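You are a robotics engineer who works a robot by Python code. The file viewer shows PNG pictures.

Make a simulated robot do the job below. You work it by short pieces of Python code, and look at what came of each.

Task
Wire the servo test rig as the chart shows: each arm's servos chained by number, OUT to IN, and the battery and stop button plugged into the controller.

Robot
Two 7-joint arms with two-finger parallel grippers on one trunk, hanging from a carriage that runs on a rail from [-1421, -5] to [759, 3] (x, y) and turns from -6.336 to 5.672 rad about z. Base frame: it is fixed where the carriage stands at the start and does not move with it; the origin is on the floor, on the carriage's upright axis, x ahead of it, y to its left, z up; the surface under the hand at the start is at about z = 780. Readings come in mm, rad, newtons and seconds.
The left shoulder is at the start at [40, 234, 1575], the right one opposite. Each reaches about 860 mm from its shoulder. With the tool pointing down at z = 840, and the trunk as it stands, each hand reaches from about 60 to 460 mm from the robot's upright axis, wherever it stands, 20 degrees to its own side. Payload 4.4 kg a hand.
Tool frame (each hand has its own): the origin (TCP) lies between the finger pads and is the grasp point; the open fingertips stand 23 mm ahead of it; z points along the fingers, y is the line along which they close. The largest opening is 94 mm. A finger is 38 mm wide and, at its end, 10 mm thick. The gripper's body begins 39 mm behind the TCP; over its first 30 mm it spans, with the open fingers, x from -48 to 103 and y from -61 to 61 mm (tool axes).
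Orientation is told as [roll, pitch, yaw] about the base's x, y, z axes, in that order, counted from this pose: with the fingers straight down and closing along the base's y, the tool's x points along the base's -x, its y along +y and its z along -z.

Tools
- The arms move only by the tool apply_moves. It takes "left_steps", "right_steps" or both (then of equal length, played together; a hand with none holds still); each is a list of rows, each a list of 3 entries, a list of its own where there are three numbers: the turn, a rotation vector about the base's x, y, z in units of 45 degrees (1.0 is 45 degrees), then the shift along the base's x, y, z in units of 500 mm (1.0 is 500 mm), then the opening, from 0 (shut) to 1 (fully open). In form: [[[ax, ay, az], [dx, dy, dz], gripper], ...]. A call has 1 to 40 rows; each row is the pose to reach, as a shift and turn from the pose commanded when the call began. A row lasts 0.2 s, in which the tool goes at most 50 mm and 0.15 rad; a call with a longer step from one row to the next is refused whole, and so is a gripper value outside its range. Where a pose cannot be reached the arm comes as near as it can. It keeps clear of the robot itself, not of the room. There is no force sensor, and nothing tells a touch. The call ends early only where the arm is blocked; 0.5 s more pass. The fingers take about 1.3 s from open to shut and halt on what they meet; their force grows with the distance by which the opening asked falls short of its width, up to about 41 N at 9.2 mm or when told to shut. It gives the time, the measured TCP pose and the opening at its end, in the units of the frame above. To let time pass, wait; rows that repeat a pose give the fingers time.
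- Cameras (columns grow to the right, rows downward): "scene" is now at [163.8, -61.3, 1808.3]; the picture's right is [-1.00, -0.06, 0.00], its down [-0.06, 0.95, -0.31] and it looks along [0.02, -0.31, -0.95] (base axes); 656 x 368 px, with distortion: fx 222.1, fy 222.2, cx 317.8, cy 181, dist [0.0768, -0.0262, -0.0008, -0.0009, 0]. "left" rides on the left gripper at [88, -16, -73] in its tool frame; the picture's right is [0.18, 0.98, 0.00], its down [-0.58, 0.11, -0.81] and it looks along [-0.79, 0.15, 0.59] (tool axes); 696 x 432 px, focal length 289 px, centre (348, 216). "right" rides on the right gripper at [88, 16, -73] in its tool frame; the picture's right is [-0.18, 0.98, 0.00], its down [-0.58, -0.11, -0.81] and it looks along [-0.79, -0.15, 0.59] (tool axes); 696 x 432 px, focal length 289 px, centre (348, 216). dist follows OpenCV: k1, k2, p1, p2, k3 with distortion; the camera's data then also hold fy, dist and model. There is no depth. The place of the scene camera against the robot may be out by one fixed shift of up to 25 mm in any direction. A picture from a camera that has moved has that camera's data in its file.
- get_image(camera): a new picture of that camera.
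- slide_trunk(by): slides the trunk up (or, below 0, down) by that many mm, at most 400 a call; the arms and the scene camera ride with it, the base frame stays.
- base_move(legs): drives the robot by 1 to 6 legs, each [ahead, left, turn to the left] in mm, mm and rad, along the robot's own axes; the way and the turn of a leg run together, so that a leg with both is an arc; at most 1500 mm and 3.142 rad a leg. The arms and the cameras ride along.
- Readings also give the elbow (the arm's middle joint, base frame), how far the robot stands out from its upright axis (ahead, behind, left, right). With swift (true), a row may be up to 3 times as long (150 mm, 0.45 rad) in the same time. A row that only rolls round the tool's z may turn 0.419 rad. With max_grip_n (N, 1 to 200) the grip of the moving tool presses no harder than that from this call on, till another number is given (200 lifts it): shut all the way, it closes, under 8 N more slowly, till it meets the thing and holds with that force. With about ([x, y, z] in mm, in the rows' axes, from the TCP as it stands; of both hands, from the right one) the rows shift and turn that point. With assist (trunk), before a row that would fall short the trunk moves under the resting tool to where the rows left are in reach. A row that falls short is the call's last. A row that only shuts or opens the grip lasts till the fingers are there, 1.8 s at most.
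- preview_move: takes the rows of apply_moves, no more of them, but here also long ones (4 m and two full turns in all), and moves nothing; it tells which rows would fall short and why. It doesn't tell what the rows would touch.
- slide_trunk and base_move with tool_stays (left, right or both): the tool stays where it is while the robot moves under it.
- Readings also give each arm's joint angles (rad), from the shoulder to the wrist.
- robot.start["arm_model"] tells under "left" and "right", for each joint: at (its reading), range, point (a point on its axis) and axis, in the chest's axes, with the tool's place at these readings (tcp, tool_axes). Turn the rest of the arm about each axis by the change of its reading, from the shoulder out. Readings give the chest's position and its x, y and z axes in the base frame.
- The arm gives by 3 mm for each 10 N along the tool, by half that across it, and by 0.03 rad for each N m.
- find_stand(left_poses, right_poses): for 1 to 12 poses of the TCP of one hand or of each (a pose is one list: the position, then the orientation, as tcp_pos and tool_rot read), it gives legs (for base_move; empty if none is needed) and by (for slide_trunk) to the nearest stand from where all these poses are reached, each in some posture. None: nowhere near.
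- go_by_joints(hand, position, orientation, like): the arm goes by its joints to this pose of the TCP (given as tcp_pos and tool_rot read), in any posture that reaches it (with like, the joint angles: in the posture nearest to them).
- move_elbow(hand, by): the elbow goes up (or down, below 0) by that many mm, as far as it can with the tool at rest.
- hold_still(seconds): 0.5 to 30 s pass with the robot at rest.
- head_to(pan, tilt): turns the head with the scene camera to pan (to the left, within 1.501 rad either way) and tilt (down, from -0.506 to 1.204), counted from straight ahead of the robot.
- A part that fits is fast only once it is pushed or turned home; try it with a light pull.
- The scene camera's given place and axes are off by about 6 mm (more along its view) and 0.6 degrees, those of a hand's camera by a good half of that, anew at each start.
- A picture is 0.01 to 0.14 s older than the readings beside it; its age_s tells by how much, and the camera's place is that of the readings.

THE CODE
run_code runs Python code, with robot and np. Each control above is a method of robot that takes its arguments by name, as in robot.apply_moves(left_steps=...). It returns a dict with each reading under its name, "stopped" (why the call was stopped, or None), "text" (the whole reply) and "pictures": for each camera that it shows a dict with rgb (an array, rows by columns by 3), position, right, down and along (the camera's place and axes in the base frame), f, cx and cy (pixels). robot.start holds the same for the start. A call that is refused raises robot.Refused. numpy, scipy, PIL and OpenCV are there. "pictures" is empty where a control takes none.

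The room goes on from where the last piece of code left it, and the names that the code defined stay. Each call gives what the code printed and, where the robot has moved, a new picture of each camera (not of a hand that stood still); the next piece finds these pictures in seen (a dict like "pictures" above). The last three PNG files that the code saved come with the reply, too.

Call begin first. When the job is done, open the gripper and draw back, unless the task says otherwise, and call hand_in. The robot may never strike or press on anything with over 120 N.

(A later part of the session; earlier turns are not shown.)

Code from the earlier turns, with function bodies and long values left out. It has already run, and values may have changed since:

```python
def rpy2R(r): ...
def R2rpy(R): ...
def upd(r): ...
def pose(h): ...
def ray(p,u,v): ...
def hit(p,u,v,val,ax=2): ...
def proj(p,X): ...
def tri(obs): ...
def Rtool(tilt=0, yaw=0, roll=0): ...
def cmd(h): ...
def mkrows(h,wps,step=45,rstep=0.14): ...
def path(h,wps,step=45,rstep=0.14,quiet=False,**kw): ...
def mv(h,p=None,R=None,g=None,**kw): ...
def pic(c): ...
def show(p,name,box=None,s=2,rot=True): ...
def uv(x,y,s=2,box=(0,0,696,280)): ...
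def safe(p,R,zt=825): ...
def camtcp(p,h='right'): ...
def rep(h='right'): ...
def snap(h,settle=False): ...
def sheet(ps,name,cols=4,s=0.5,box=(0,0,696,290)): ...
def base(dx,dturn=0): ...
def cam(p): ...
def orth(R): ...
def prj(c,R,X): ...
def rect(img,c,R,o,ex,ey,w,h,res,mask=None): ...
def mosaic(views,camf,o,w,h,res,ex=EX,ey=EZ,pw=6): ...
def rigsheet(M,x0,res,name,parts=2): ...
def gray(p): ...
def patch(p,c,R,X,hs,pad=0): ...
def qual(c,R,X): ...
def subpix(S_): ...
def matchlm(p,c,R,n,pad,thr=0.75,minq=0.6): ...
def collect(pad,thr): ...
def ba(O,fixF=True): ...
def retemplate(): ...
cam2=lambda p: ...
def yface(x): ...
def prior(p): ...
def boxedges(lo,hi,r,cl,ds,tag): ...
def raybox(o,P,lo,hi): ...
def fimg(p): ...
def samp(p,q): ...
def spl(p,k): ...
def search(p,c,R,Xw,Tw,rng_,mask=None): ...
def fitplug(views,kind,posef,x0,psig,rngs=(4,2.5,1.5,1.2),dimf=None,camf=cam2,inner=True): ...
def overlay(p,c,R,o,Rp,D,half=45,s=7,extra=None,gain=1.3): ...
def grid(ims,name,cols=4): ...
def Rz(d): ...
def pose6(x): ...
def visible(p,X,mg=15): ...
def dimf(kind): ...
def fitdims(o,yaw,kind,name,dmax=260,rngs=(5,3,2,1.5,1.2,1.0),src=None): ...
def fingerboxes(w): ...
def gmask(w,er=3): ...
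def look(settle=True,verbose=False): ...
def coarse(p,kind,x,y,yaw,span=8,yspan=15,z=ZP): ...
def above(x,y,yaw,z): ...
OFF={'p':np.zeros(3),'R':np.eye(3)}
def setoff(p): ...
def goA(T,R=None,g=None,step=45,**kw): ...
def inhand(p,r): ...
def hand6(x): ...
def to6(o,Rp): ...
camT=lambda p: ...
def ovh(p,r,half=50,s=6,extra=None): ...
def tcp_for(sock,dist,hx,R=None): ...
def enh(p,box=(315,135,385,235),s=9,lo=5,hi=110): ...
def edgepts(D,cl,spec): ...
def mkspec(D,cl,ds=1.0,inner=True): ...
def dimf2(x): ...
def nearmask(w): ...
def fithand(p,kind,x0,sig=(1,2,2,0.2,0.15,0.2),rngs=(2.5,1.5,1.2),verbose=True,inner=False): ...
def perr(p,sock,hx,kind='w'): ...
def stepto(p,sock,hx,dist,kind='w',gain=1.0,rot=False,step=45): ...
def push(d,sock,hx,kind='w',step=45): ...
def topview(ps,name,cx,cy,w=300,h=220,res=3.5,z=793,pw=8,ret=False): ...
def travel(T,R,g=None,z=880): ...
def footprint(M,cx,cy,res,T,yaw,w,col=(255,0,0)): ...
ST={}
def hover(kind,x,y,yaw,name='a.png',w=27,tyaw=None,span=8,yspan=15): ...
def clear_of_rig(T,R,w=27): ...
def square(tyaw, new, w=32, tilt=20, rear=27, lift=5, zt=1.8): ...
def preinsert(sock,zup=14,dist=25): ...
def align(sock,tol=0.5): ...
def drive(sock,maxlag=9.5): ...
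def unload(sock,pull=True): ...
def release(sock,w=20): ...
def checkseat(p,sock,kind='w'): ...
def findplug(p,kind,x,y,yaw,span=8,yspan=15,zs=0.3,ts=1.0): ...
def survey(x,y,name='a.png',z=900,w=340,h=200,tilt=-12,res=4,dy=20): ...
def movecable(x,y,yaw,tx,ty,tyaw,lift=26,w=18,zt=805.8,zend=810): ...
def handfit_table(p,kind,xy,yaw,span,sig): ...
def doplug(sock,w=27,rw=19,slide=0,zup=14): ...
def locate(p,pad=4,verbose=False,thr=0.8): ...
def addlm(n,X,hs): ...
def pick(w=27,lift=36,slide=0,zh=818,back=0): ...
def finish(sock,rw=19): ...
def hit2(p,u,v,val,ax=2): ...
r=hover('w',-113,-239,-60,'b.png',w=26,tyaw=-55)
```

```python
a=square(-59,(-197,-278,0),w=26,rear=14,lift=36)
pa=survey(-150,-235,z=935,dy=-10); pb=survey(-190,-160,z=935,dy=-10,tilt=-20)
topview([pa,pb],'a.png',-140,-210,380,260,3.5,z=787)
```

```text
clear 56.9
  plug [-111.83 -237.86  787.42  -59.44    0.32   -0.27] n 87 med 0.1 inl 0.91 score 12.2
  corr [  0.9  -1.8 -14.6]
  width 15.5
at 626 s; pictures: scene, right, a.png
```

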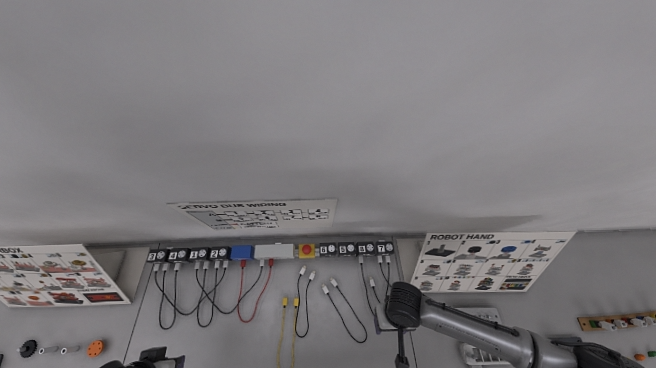

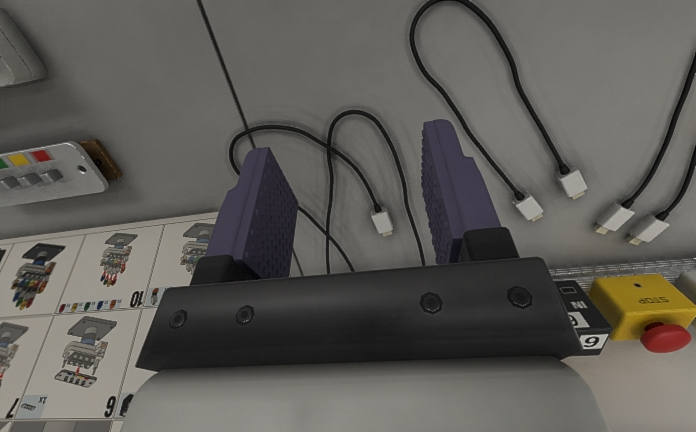

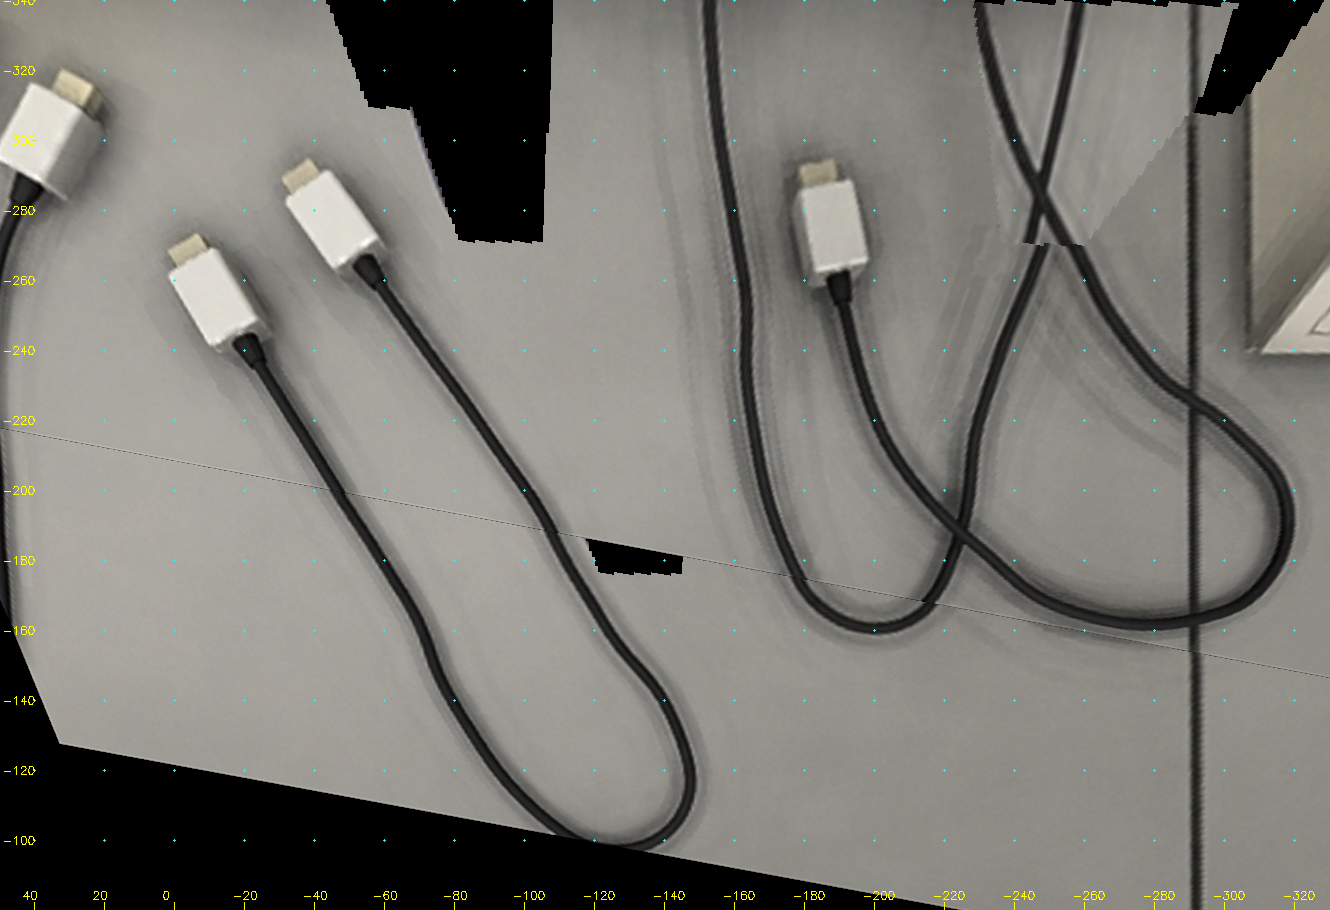

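```python
r=hover('w',-41.8,-284.3,30.5,'b.png',w=26,tyaw=30)
if r['inl']>0.8:
    pick(26); preinsert('5out',14)
    if finish('5out',21):
        pa=survey(-50,-235,z=935,dy=-10); pb=survey(-90,-170,z=935,dy=-10,tilt=-20)
        topview([pa,pb],'a.png',-60,-220,380,260,3.5,z=787)
```

```text
loc [ -51.49 -267.04  877.91] n 17 res 0.027 sd [0.06 0.06 0.07] vs prior [ 0.67 -0.01  0.87]
  plug [ -39.83 -284.47  787.18   35.94   -0.01    0.29] n 124 med 0.11 inl 0.94 score 17.8
  clear 36.6
  hand [  0.68 -22.25 -30.42  -0.24   0.18  -0.21] n 105 med 0.13 inl 0.93 sd [0.07 0.33 0.31 0.25 0.14 0.19]
  hand [ -0.79 -21.01 -18.66  -0.41   0.13  -0.22] n 103 med 0.12 inl 0.9 sd [0.08 0.32 0.27 0.27 0.1  0.19]
  z by readings -18.86
  width 14.9
  loc [-108.06 -315.34  839.65] n 11 res 0.048 sd [0.05 0.03 0.04] vs prior [-0.15  0.02  0.59]
  hand [  0.06 -21.06 -18.39   0.01   0.1   -0.  ] n 67 med 0.12 inl 0.88 sd [0.07 0.26 0.22 0.1  0.14 0.1 ]
  hand [  0.11 -20.78 -18.13   0.01   0.08   0.  ] n 67 med 0.13 inl 0.9 sd [0.21 0.85 0.67 0.18 0.43 0.2 ]
  err [ 1.847 24.731  0.209] [ 0.265 -0.05  -0.108]
  align [[0.6, 18.7, 0.2], [-0.4, 15.0, 0.4], [0.4, 11.5, 0.2]] n 20
    ([-0.26, 6.49, 0.3], [-0.5, 0.9, 0.1])
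    ([0.05, 5.29, 0.29], [-0.3, 2.7, 0.1])
    ([0.11, 4.51, 0.27], [-0.2, 4.9, 0.1])
    ([0.13, 0.33, 0.22], [-0.2, 3.7, 0.1])
    ([0.12, -0.2, 0.17], [-0.2, 6.1, 0.1])
    ([0.12, -0.24, 0.17], [-0.2, 8.0, 0.2])
  home
  pull [ 0.1  -0.19  0.31] lag [-0.  -2.2 -0.3]
  seat 5out [ 0.11 -0.23  0.01] [ 0.7 -0.2 -0. ] n 96 inl 0.9
at 655 s; pictures: scene, right, b.png, a.png
```

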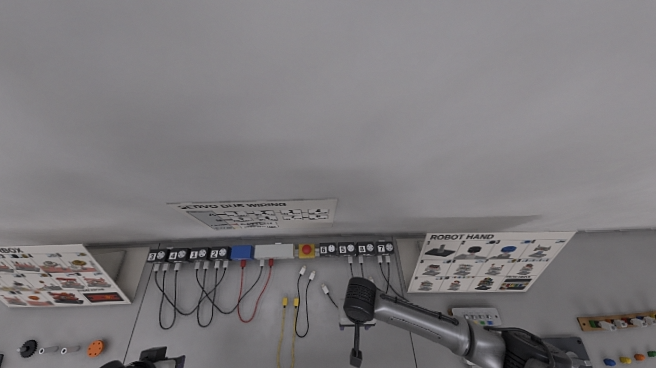

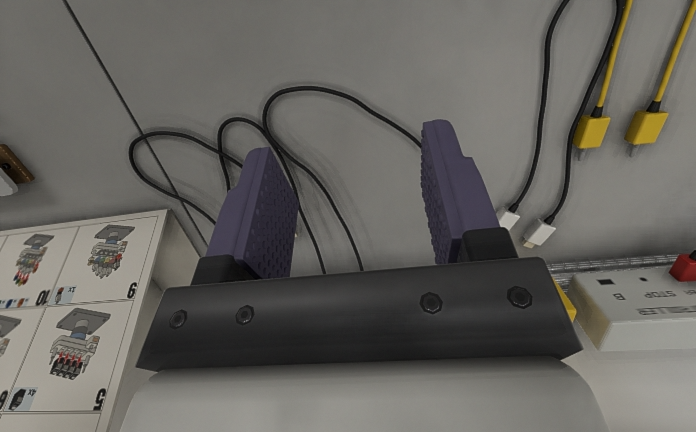

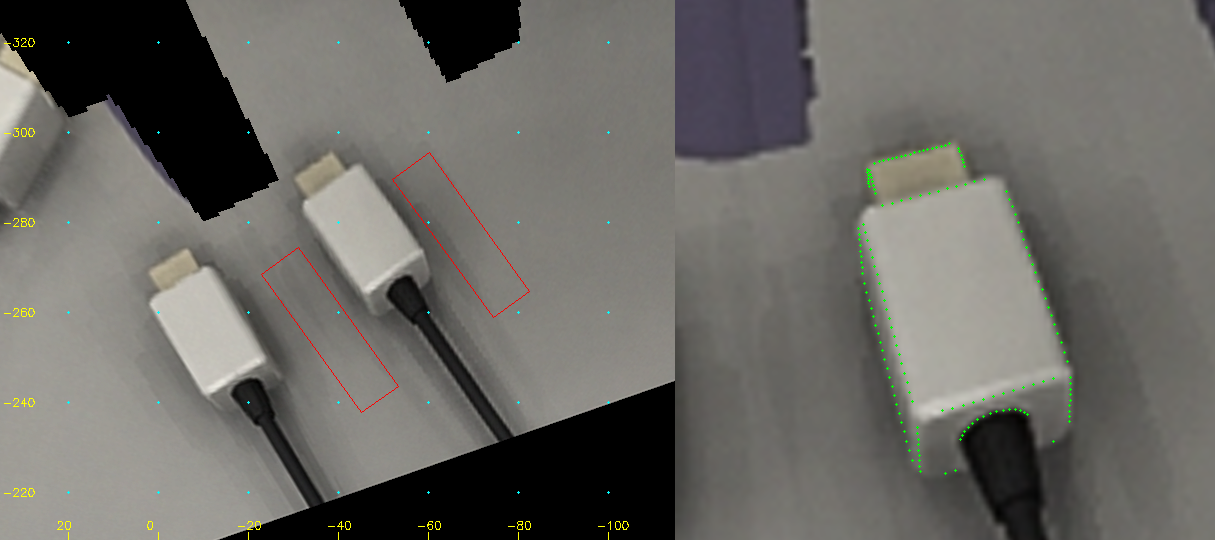

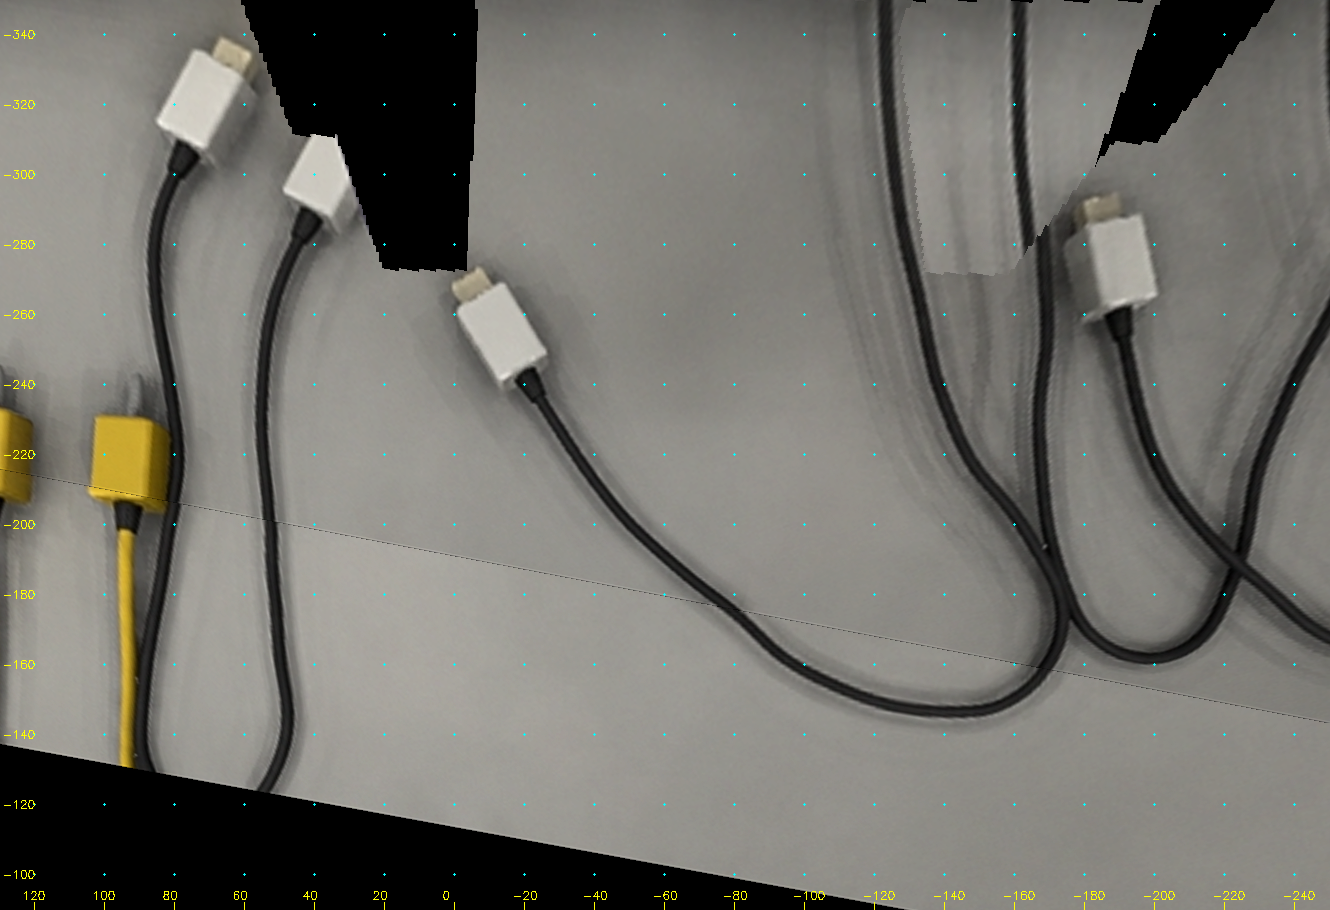

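```python
r=hover('w',-6.5,-264,30,'b.png',w=26,tyaw=30)
if r['inl']>0.8:
    pick(26); preinsert('6in',14)
    if finish('6in',21):
        travel([-10,-260,900],Rtool(0,0)); base(190)
        OFF['p']=np.zeros(3);OFF['R']=np.eye(3)
        pa=survey(20,-235,z=935,dy=-10)
        r=hover('w',29.5,-309.5,-28,'b.png',w=25,tyaw=-28)
```

```text
loc [ -20.3  -245.56  874.51] n 17 res 0.02 sd [0.07 0.12 0.1 ] vs prior [-0.3  -0.4   0.04]
  plug [  -7.45 -263.5   787.17   31.5     0.05    0.55] n 128 med 0.12 inl 0.98 score 18.2
  clear 58.4
  hand [ -1.4  -21.95 -32.4    0.08   0.18  -0.08] n 112 med 0.13 inl 0.96 sd [0.07 0.32 0.3  0.24 0.14 0.19]
  hand [ -1.35 -20.97 -18.67   0.27   0.09  -0.16] n 110 med 0.14 inl 0.96 sd [0.07 0.31 0.26 0.25 0.09 0.19]
  z by readings -19.38
  extra corr [-1.7  0.2 -0.3]
  hand [  1.39 -22.4  -17.4    0.37   0.16  -0.18] n 106 med 0.13 inl 0.93 sd [0.08 0.33 0.27 0.29 0.09 0.19]
  z by readings -17.96
  width 14.7
  loc [ -10.2  -315.08  839.35] n 13 res 0.038 sd [0.04 0.02 0.04] vs prior [0.45 0.39 0.99]
  hand [  0.22 -22.7  -17.25   0.01   0.14   0.01] n 66 med 0.19 inl 0.89 sd [0.08 0.26 0.22 0.1  0.14 0.1 ]
  hand [  0.28 -22.64 -17.15   0.08   0.02   0.02] n 64 med 0.16 inl 0.91 sd [0.24 0.94 0.71 0.19 0.47 0.2 ]
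  err [-0.26 22.97  1.04] [ 0.298  0.075 -0.068]
  align [[0.5, 18.2, 0.2], [-0.6, 14.3, 1.2], [0.4, 11.2, 1.1], [0.5, 10.2, 0.1]] n 18
    ([0.6, 6.64, 0.24], [0.3, 1.1, -0.1])
    ([0.53, 6.44, 0.27], [0.2, 3.9, 0.1])
    ([0.31, 4.46, 0.29], [-0.0, 4.9, 0.1])
    ([0.3, 1.07, 0.26], [-0.0, 4.5, 0.1])
    ([0.31, -0.04, 0.23], [0.0, 6.4, 0.1])
    ([0.31, -0.04, 0.22], [0.0, 7.3, 0.1])
  home
  pull [ 0.31 -0.04  0.32] lag [-0.  -2.4 -0.1]
  seat 6in [ 0.18 -0.26  0.01] [ 0.5 -0.6 -0.6] n 99 inl 0.92
base [216.3, 1.2, -1.586] [181.6, -261.0, 900.4] [545.1, -103.8, 1056.7] 684.8
  loc [  39.07 -290.78  877.46] n 6 res 0.024 sd [0.06 0.05 0.06] vs prior [ 0.98  0.04 -0.13]
  plug [  29.44 -309.74  787.17  -28.14   -0.01    0.38] n 128 med 0.09 inl 0.99 score 17.6
  clear 12.7
at 689 s; pictures: scene, right, left, a.png, b.png
```

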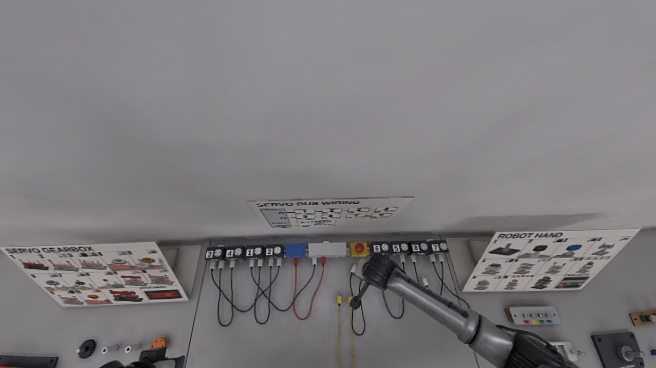

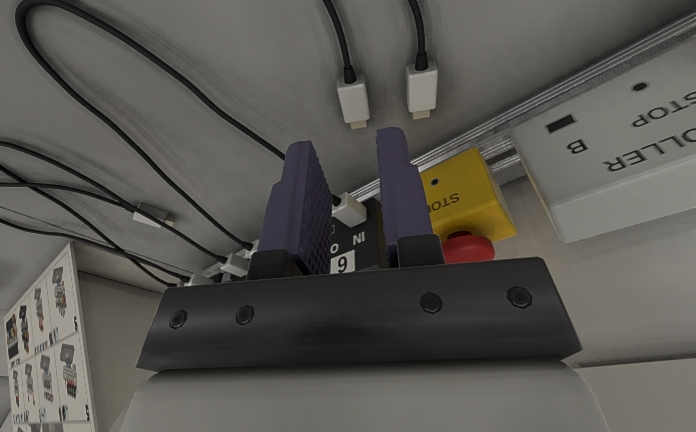

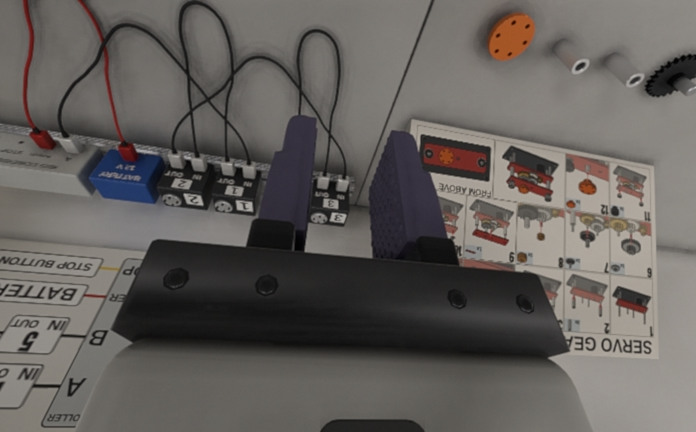

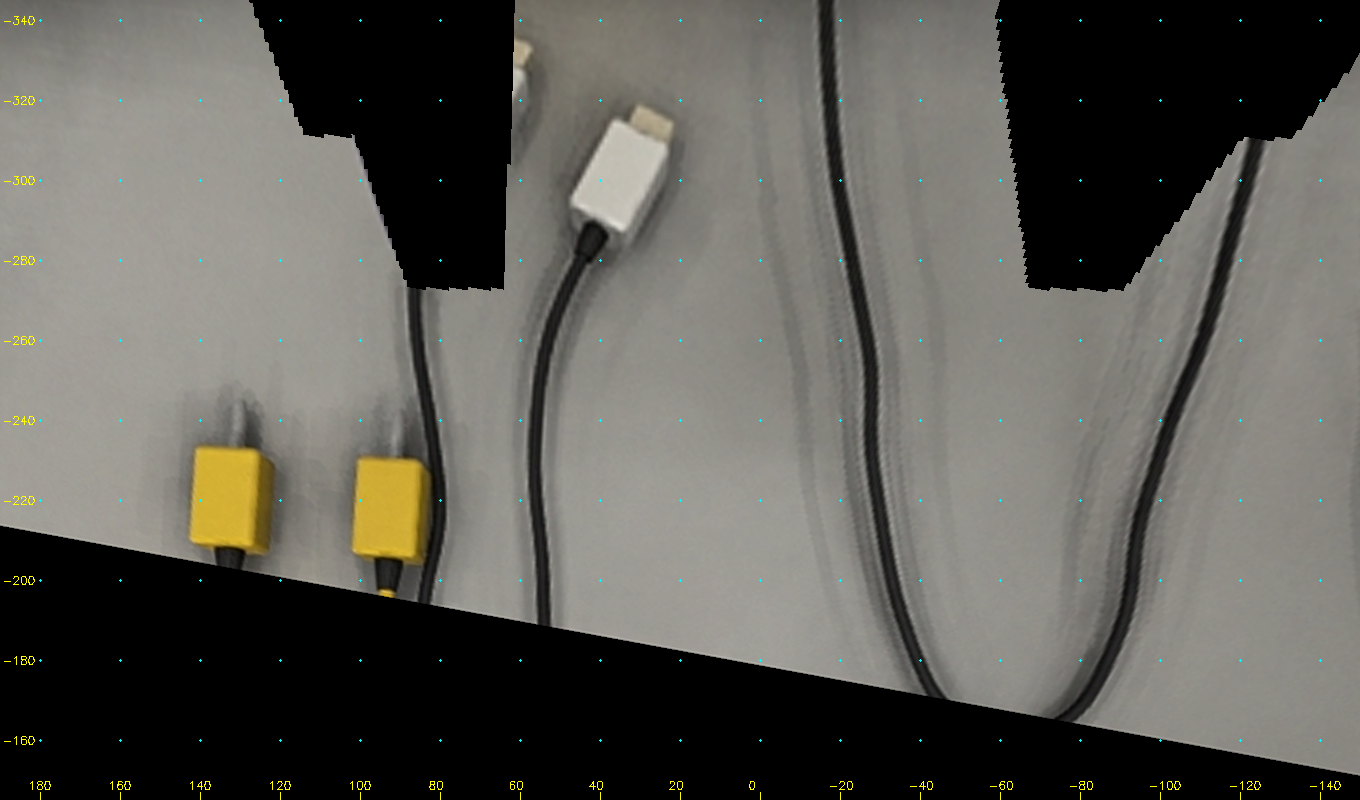

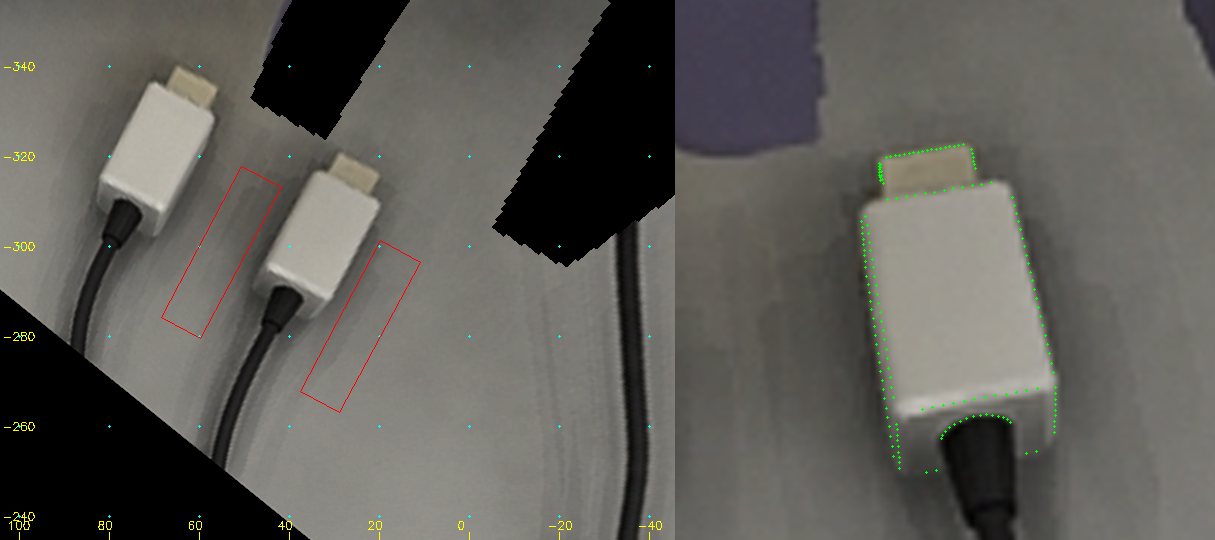

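```python
pick(25); preinsert('5in',45)
if finish('5in'):
    pa=survey(-20,-235,z=935,dy=-10); pb=survey(-140,-225,z=935,dy=-10)
    topview([pa,pb],'a.png',-60,-250,380,200,3.5,z=787)
```

```text
hand [ -0.66 -20.35 -29.22   0.13   0.12  -0.02] n 90 med 0.16 inl 0.81 sd [0.08 0.43 0.46 0.28 0.15 0.2 ]
  hand [  0.5  -22.26 -19.56   0.09   0.14  -0.02] n 98 med 0.14 inl 0.85 sd [0.08 0.36 0.32 0.28 0.1  0.19]
  z by readings -20.04
  width 15.0
  loc [ -80.42 -312.85  841.43] n 13 res 0.029 sd [0.03 0.02 0.04] vs prior [-0.71  0.88  0.46]
  hand [  0.13 -22.22 -19.53  -0.01   0.15  -0.  ] n 63 med 0.14 inl 0.87 sd [0.08 0.26 0.22 0.1  0.13 0.1 ]
  hand [  0.21 -21.76 -19.18  -0.06   0.36  -0.01] n 63 med 0.12 inl 0.87 sd [0.21 0.85 0.67 0.18 0.42 0.2 ]
  err [-0.517 25.96   0.842] [ 0.295  0.005 -0.152]
  align [[0.3, 18.6, 0.6], [0.4, 14.6, 0.5], [-0.6, 11.6, 0.5], [0.3, 10.4, 0.3]] n 23
    ([-0.52, 7.13, 0.44], [-0.8, 1.6, 0.1])
    ([-0.35, 6.49, 0.44], [-0.6, 3.9, 0.2])
    ([-0.12, 4.27, 0.42], [-0.3, 4.6, 0.3])
    ([-0.16, 0.72, 0.41], [-0.5, 4.1, 0.2])
    ([-0.16, 0.06, 0.35], [-0.5, 6.4, 0.2])
    ([-0.17, 0.03, 0.34], [-0.5, 7.3, 0.3])
  home
  pull [-0.19  0.07  0.44] lag [-0.1 -2.2 -0.3]
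  seat 5in [-0.26 -0.17  0.01] [ 0.7 -0.6 -0.8] n 92 inl 0.86
at 718 s; pictures: scene, right, a.png
```

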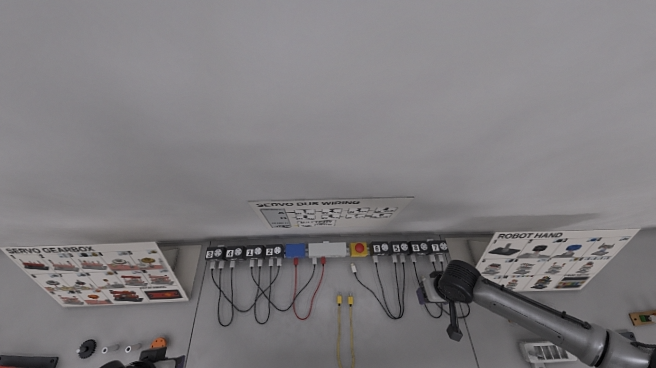

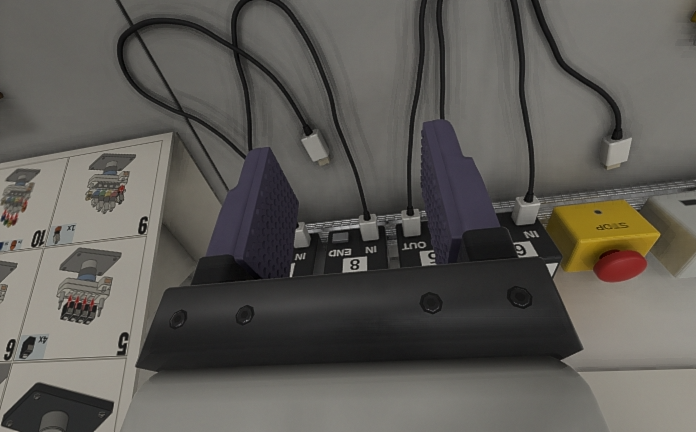

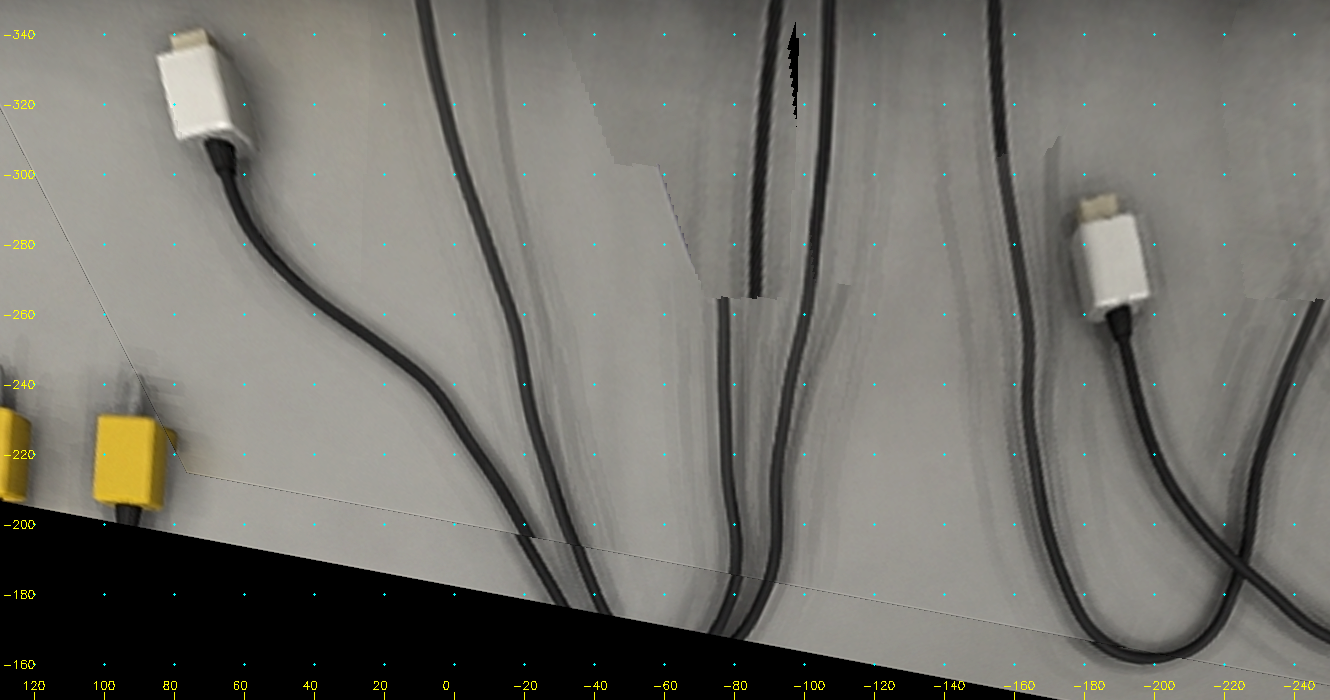

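```python
travel([-60,-235,930],Rtool(0,0)); base(-110)
OFF['p']=np.zeros(3);OFF['R']=np.eye(3)
r=hover('w',-185,-287,10,'b.png',w=23)
if r['inl']>0.8:
    pick(23); preinsert('6out',50)
```

```text
base [106.5, 2.0, -1.586] [-170.6, -236.1, 929.4] [434.5, -105.2, 1057.0] 720.9
  loc [-187.48 -266.7   876.56] n 20 res 0.026 sd [0.04 0.09 0.08] vs prior [-0.06  0.05  0.07]
  plug [-184.47 -284.71  787.15   11.54   -0.42    0.54] n 130 med 0.12 inl 0.94 score 18.1
  clear 44.9
  hand [  1.85 -21.84 -31.45   0.1    0.19  -0.32] n 85 med 0.1 inl 1.0 sd [0.11 0.38 0.37 0.26 0.14 0.2 ]
  hand [ -0.12 -21.08 -17.97   0.1    0.16  -0.42] n 105 med 0.14 inl 0.97 sd [0.07 0.31 0.26 0.26 0.1  0.19]
  z by readings -18.0
  width 14.8
  loc [ -39.13 -312.77  839.37] n 10 res 0.028 sd [0.04 0.04 0.04] vs prior [-0.96  0.56  0.23]
  hand [  0.18 -21.39 -17.98  -0.01   0.23  -0.  ] n 62 med 0.13 inl 0.92 sd [0.07 0.26 0.22 0.1  0.14 0.1 ]
  hand [  0.19 -21.35 -18.02  -0.01   0.58  -0.01] n 62 med 0.09 inl 0.92 sd [0.2  0.8  0.62 0.18 0.4  0.2 ]
  err [ 0.93  26.635  0.46 ] [0.131 0.033 0.141]
at 734 s; pictures: scene, right, left, b.png
```

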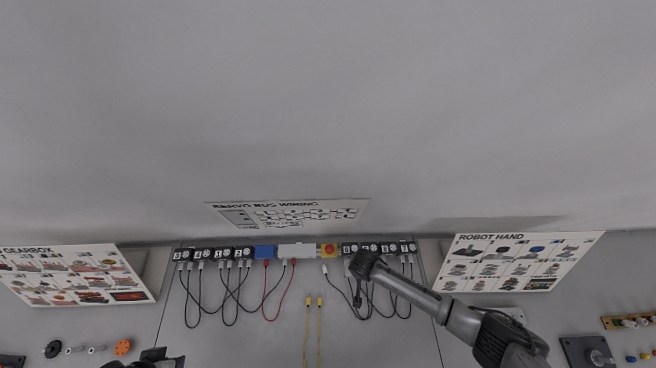

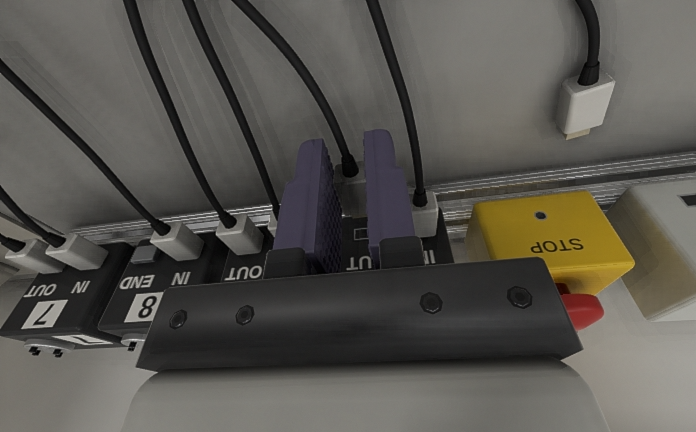

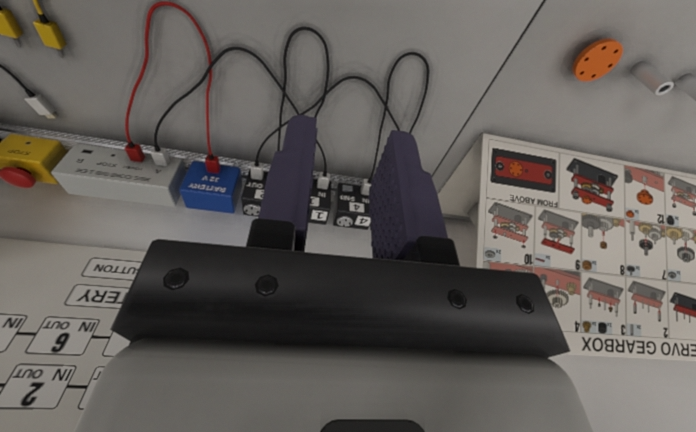

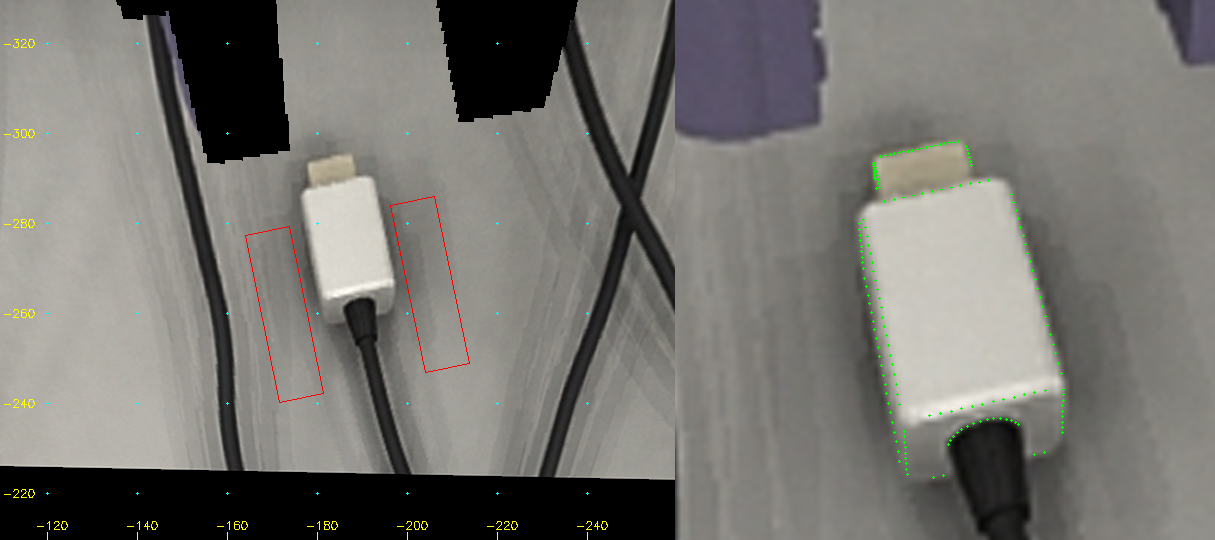

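```python
if finish('6out'):
    travel([-20,-250,910],Rtool(0,0)); base(190)
    OFF['p']=np.zeros(3);OFF['R']=np.eye(3)
    pa=survey(75,-265,z=925,dy=-5,w=300,h=170)
    r=findplug(pa,'w',72,-331,14); ST.update(plug=r['x'],kind='w')
    print(clear_of_rig(above(*r['x'][[0,1,3]],805),Rtool(0,r['x'][3])))
```

```text
align [[0.7, 18.1, 0.0], [1.3, 13.8, 0.6], [1.3, 10.7, 0.4], [0.2, 9.8, 1.3], [0.2, 12.7, 1.3], [-0.8, 11.7, 0.3], [0.3, 10.7, 0.2]] n 18
    ([0.05, 7.06, 0.89], [-0.2, 1.5, 0.6])
    ([0.03, 5.36, 0.85], [-0.3, 2.8, 0.6])
    ([0.05, 4.62, 0.83], [-0.3, 5.0, 0.6])
    ([0.01, 0.58, 0.83], [-0.3, 3.9, 0.7])
    ([-0.01, 0.47, 0.78], [-0.3, 6.7, 0.8])
    ([-0.0, 0.39, 0.74], [-0.3, 9.4, 0.4])
  home
  pull [0.   0.44 0.91] lag [-0.1 -2.2 -0.2]
  seat 6out [-0.17 -0.31  0.01] [ 0.7 -0.4 -0.8] n 92 inl 0.89
base [292.1, 2.4, -1.582] [166.7, -246.0, 912.3] [620.3, -104.8, 1057.1] 755.9
  plug [  72.63 -331.66  787.14   13.49   -0.26   -0.09] n 132 med 0.09 inl 0.97 score 17.7
-3.922228040082132
at 758 s; pictures: scene, right, left, a.png
```

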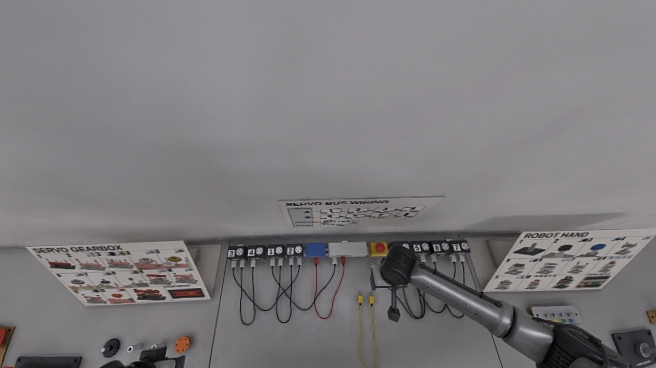

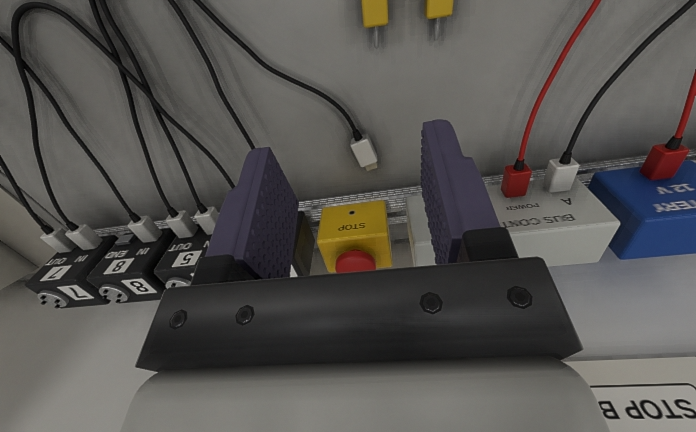

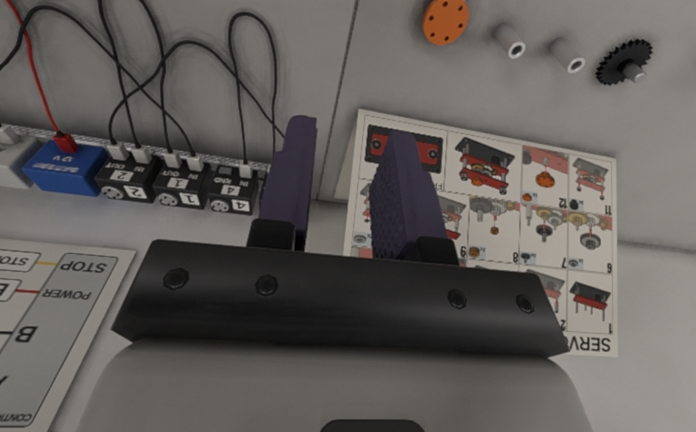

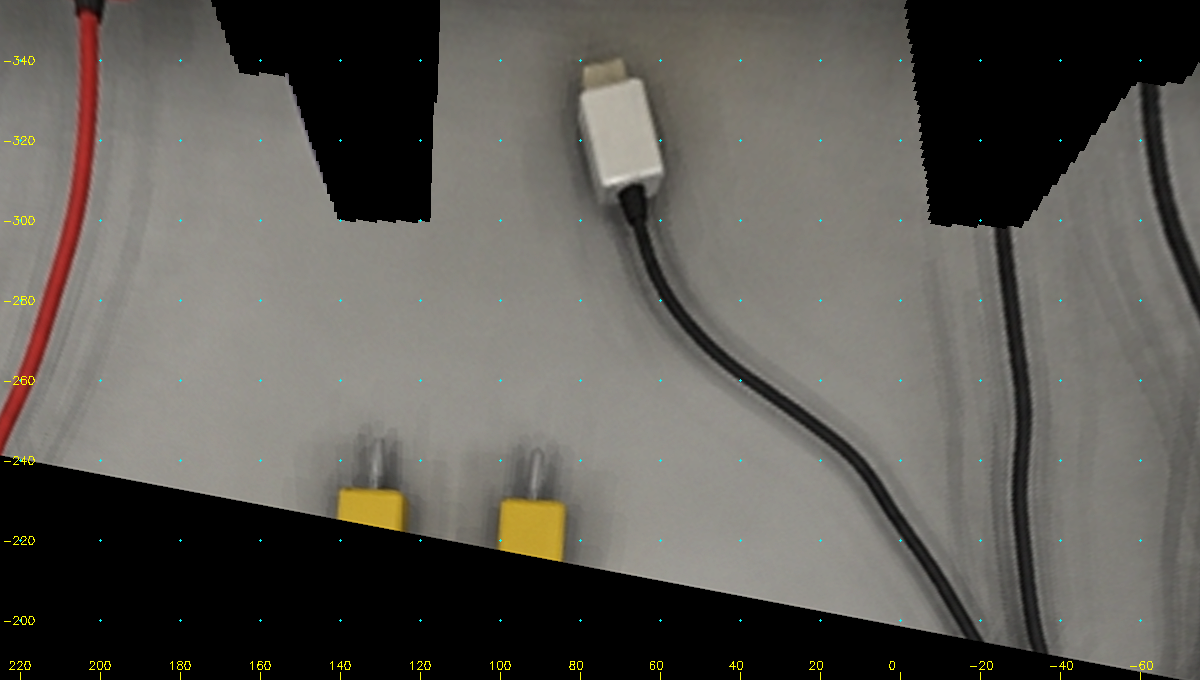

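```python
a=square(13,(92,-303,22),w=28)
r=hover('w',a[0],a[1]-2,a[2]+5,'a.png',span=14,yspan=25)
```

```text
clear 8.6
  plug [  72.66 -331.16  787.57   13.52   -0.22    0.08] n 89 med 0.08 inl 0.93 score 13.6
  corr [ -0.4  -0.  -16.6]
  width 15.3
  loc [  83.55 -286.14  876.47] n 22 res 0.036 sd [0.04 0.03 0.05] vs prior [-0.64  0.1   0.16]
  plug [  92.66 -302.89  787.19   23.05   -0.01    0.19] n 128 med 0.08 inl 1.0 score 18.2
  clear 21.0
at 769 s; pictures: scene, right, a.png
```

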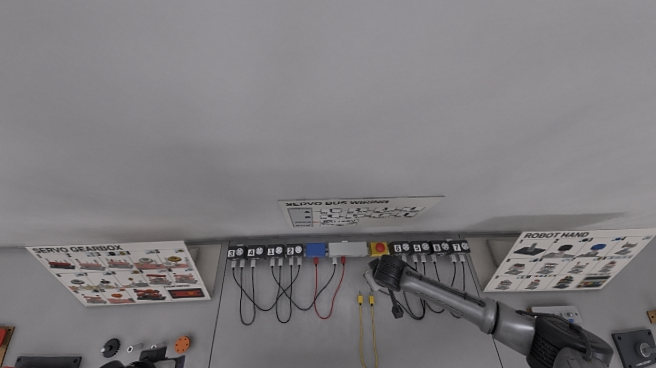

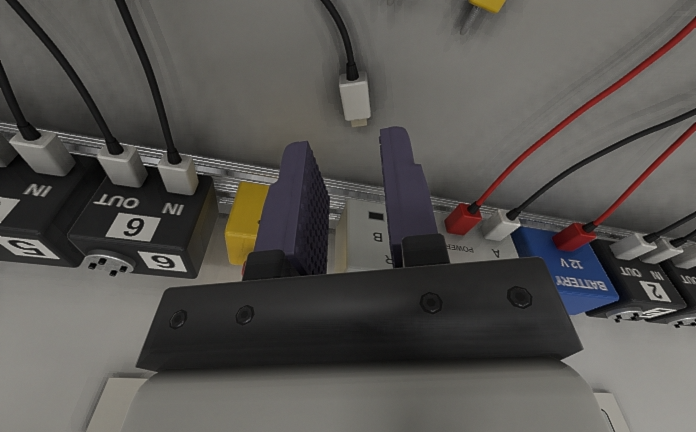

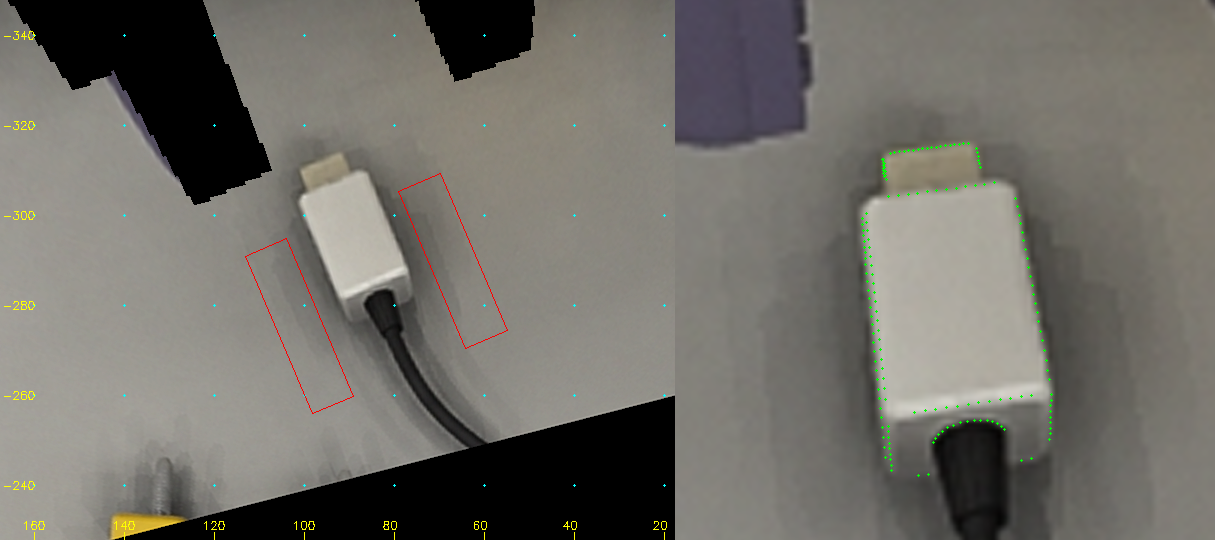

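```python
pick(26); preinsert('B',14)
if finish('B',21):
    pa=survey(105,-220,z=925,dy=-15,w=300,h=170)
    r=hover('y',131,-232,-3.5,'b.png',w=26)
```

```text
hand [ -0.11 -23.25 -29.41   0.29  -0.17  -0.1 ] n 112 med 0.14 inl 0.96 sd [0.07 0.33 0.3  0.25 0.14 0.19]
  hand [ -1.3  -21.4  -19.57   0.28  -0.16  -0.08] n 105 med 0.1 inl 0.95 sd [0.07 0.3  0.25 0.24 0.09 0.19]
  z by readings -19.97
  width 14.5
  loc [ 121.72 -314.77  841.68] n 16 res 0.036 sd [0.03 0.03 0.04] vs prior [-0.97  0.36 -0.74]
  hand [  0.08 -21.38 -19.51  -0.01  -0.12  -0.  ] n 65 med 0.19 inl 0.88 sd [0.08 0.26 0.22 0.1  0.14 0.1 ]
  hand [  0.15 -20.93 -19.22  -0.07   0.3    0.  ] n 64 med 0.14 inl 0.86 sd [0.2  0.78 0.62 0.18 0.43 0.2 ]
  err [-0.275 24.009  1.27 ] [-0.275  0.041  0.37 ]
  align [[-0.5, 19.3, 0.6], [-0.7, 14.7, 0.3], [0.1, 10.1, 0.2]] n 16
    ([0.16, 6.7, 0.22], [0.0, 1.2, -0.2])
    ([0.1, 5.86, 0.21], [-0.0, 3.3, 0.0])
    ([0.17, 4.31, 0.2], [0.0, 4.7, 0.0])
    ([0.18, 1.49, 0.21], [0.0, 4.9, 0.0])
    ([0.19, -0.08, 0.19], [0.1, 6.3, 0.1])
    ([0.18, -0.11, 0.18], [0.1, 7.2, 0.1])
    ([0.19, -0.19, 0.13], [0.1, 8.3, 0.1])
  home
  pull [ 0.2  -0.12  0.27] lag [ 0.1 -2.2 -0.2]
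  seat B [0.14 0.16 0.01] [ 0.3 -0.2  0.2] n 104 inl 0.86
  loc [ 131.65 -212.37  879.32] n 5 res 0.032 sd [0.13 0.07 0.11] vs prior [0.28 0.53 0.04]
  plug [ 131.31 -232.13  787.24   -3.73   -0.34   -0.28] n 120 med 0.13 inl 0.88 score 15.3
  clear 99.9
at 797 s; pictures: scene, right, a.png, b.png
```

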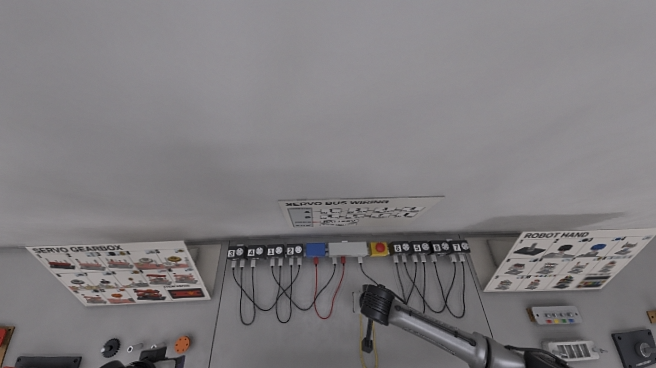

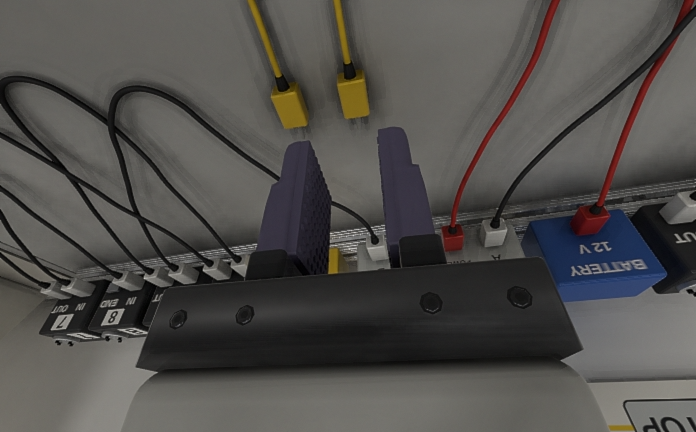

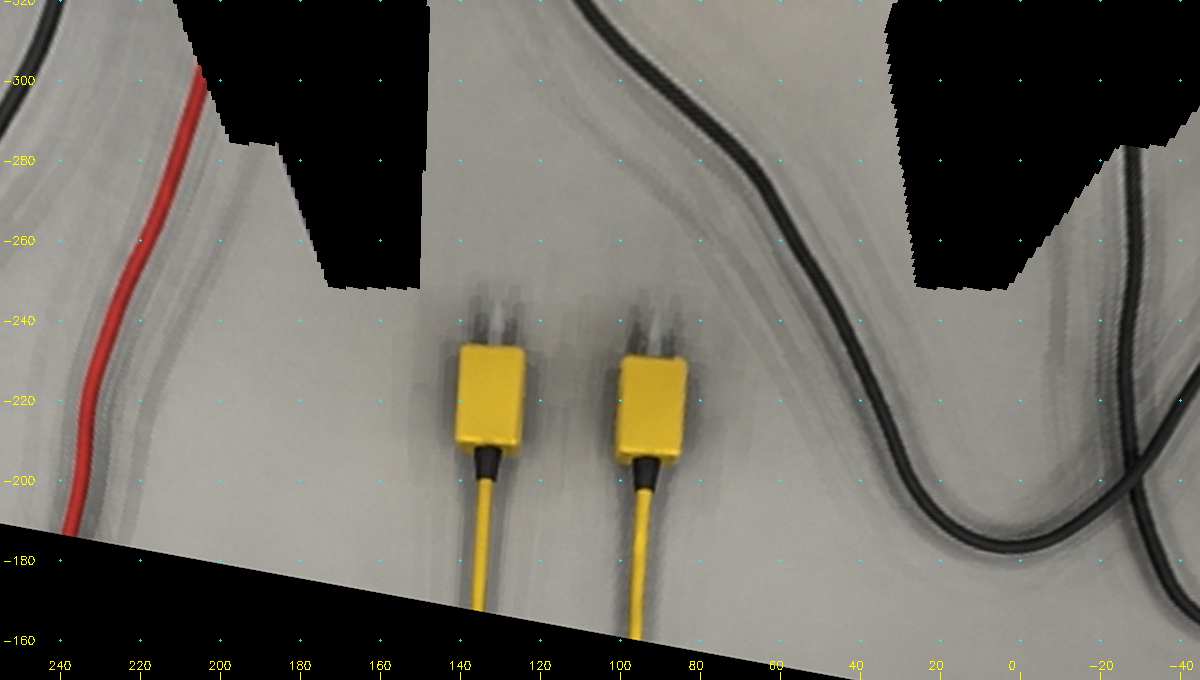

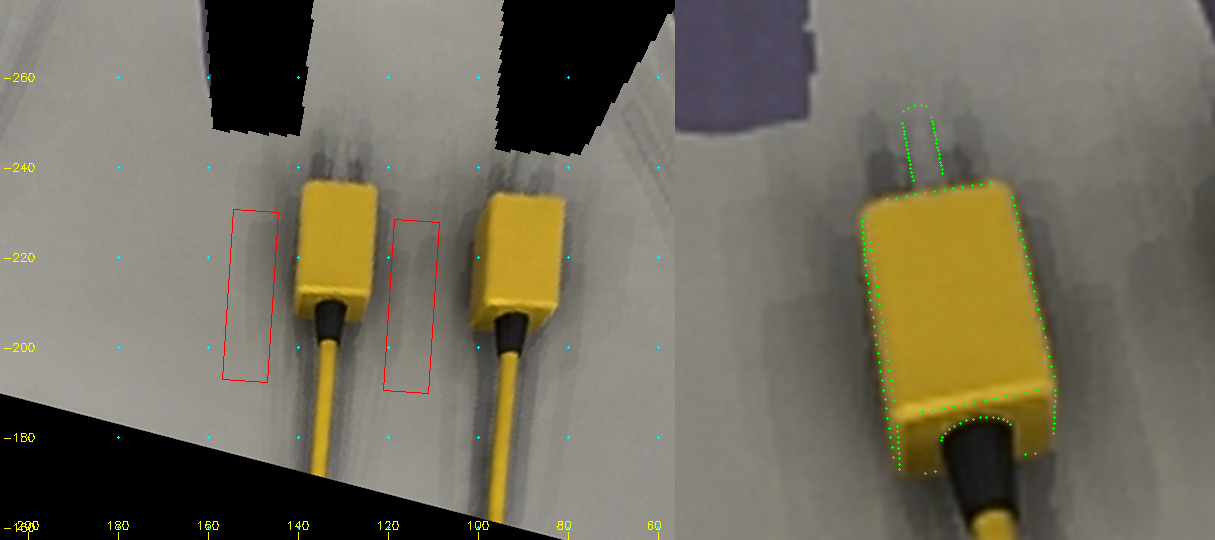

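```python
pick(26); preinsert('stop',20,dist=28)
grid([ovh(ST[a],ST[b],42,5) for a,b in(('p1','f1'),('p2','f2'),('p5','f5'))],'a.png',3)
```

```text
hand [  2.64 -19.03 -30.7   -0.05   0.2    0.2 ] n 102 med 0.29 inl 0.82 sd [0.07 0.39 0.4  0.2  0.15 0.2 ]
  hand [ -0.42 -21.55 -18.57   0.08   0.18   0.17] n 104 med 0.16 inl 0.89 sd [0.07 0.35 0.3  0.21 0.1  0.19]
  z by readings -18.88
  width 14.7
  loc [ 154.11 -310.91  839.37] n 9 res 0.033 sd [0.05 0.03 0.04] vs prior [-0.23  0.82 -0.1 ]
  hand [  0.09 -21.52 -18.38  -0.     0.18  -0.  ] n 62 med 0.21 inl 0.81 sd [0.08 0.26 0.23 0.1  0.14 0.1 ]
  hand [  0.27 -20.69 -17.57  -0.02   0.12  -0.01] n 61 med 0.11 inl 0.87 sd [0.19 0.75 0.58 0.18 0.53 0.2 ]
  err [-0.137 27.742 -0.236] [ 0.476 -0.308 -0.36 ]
at 806 s; pictures: scene, right, a.png
```

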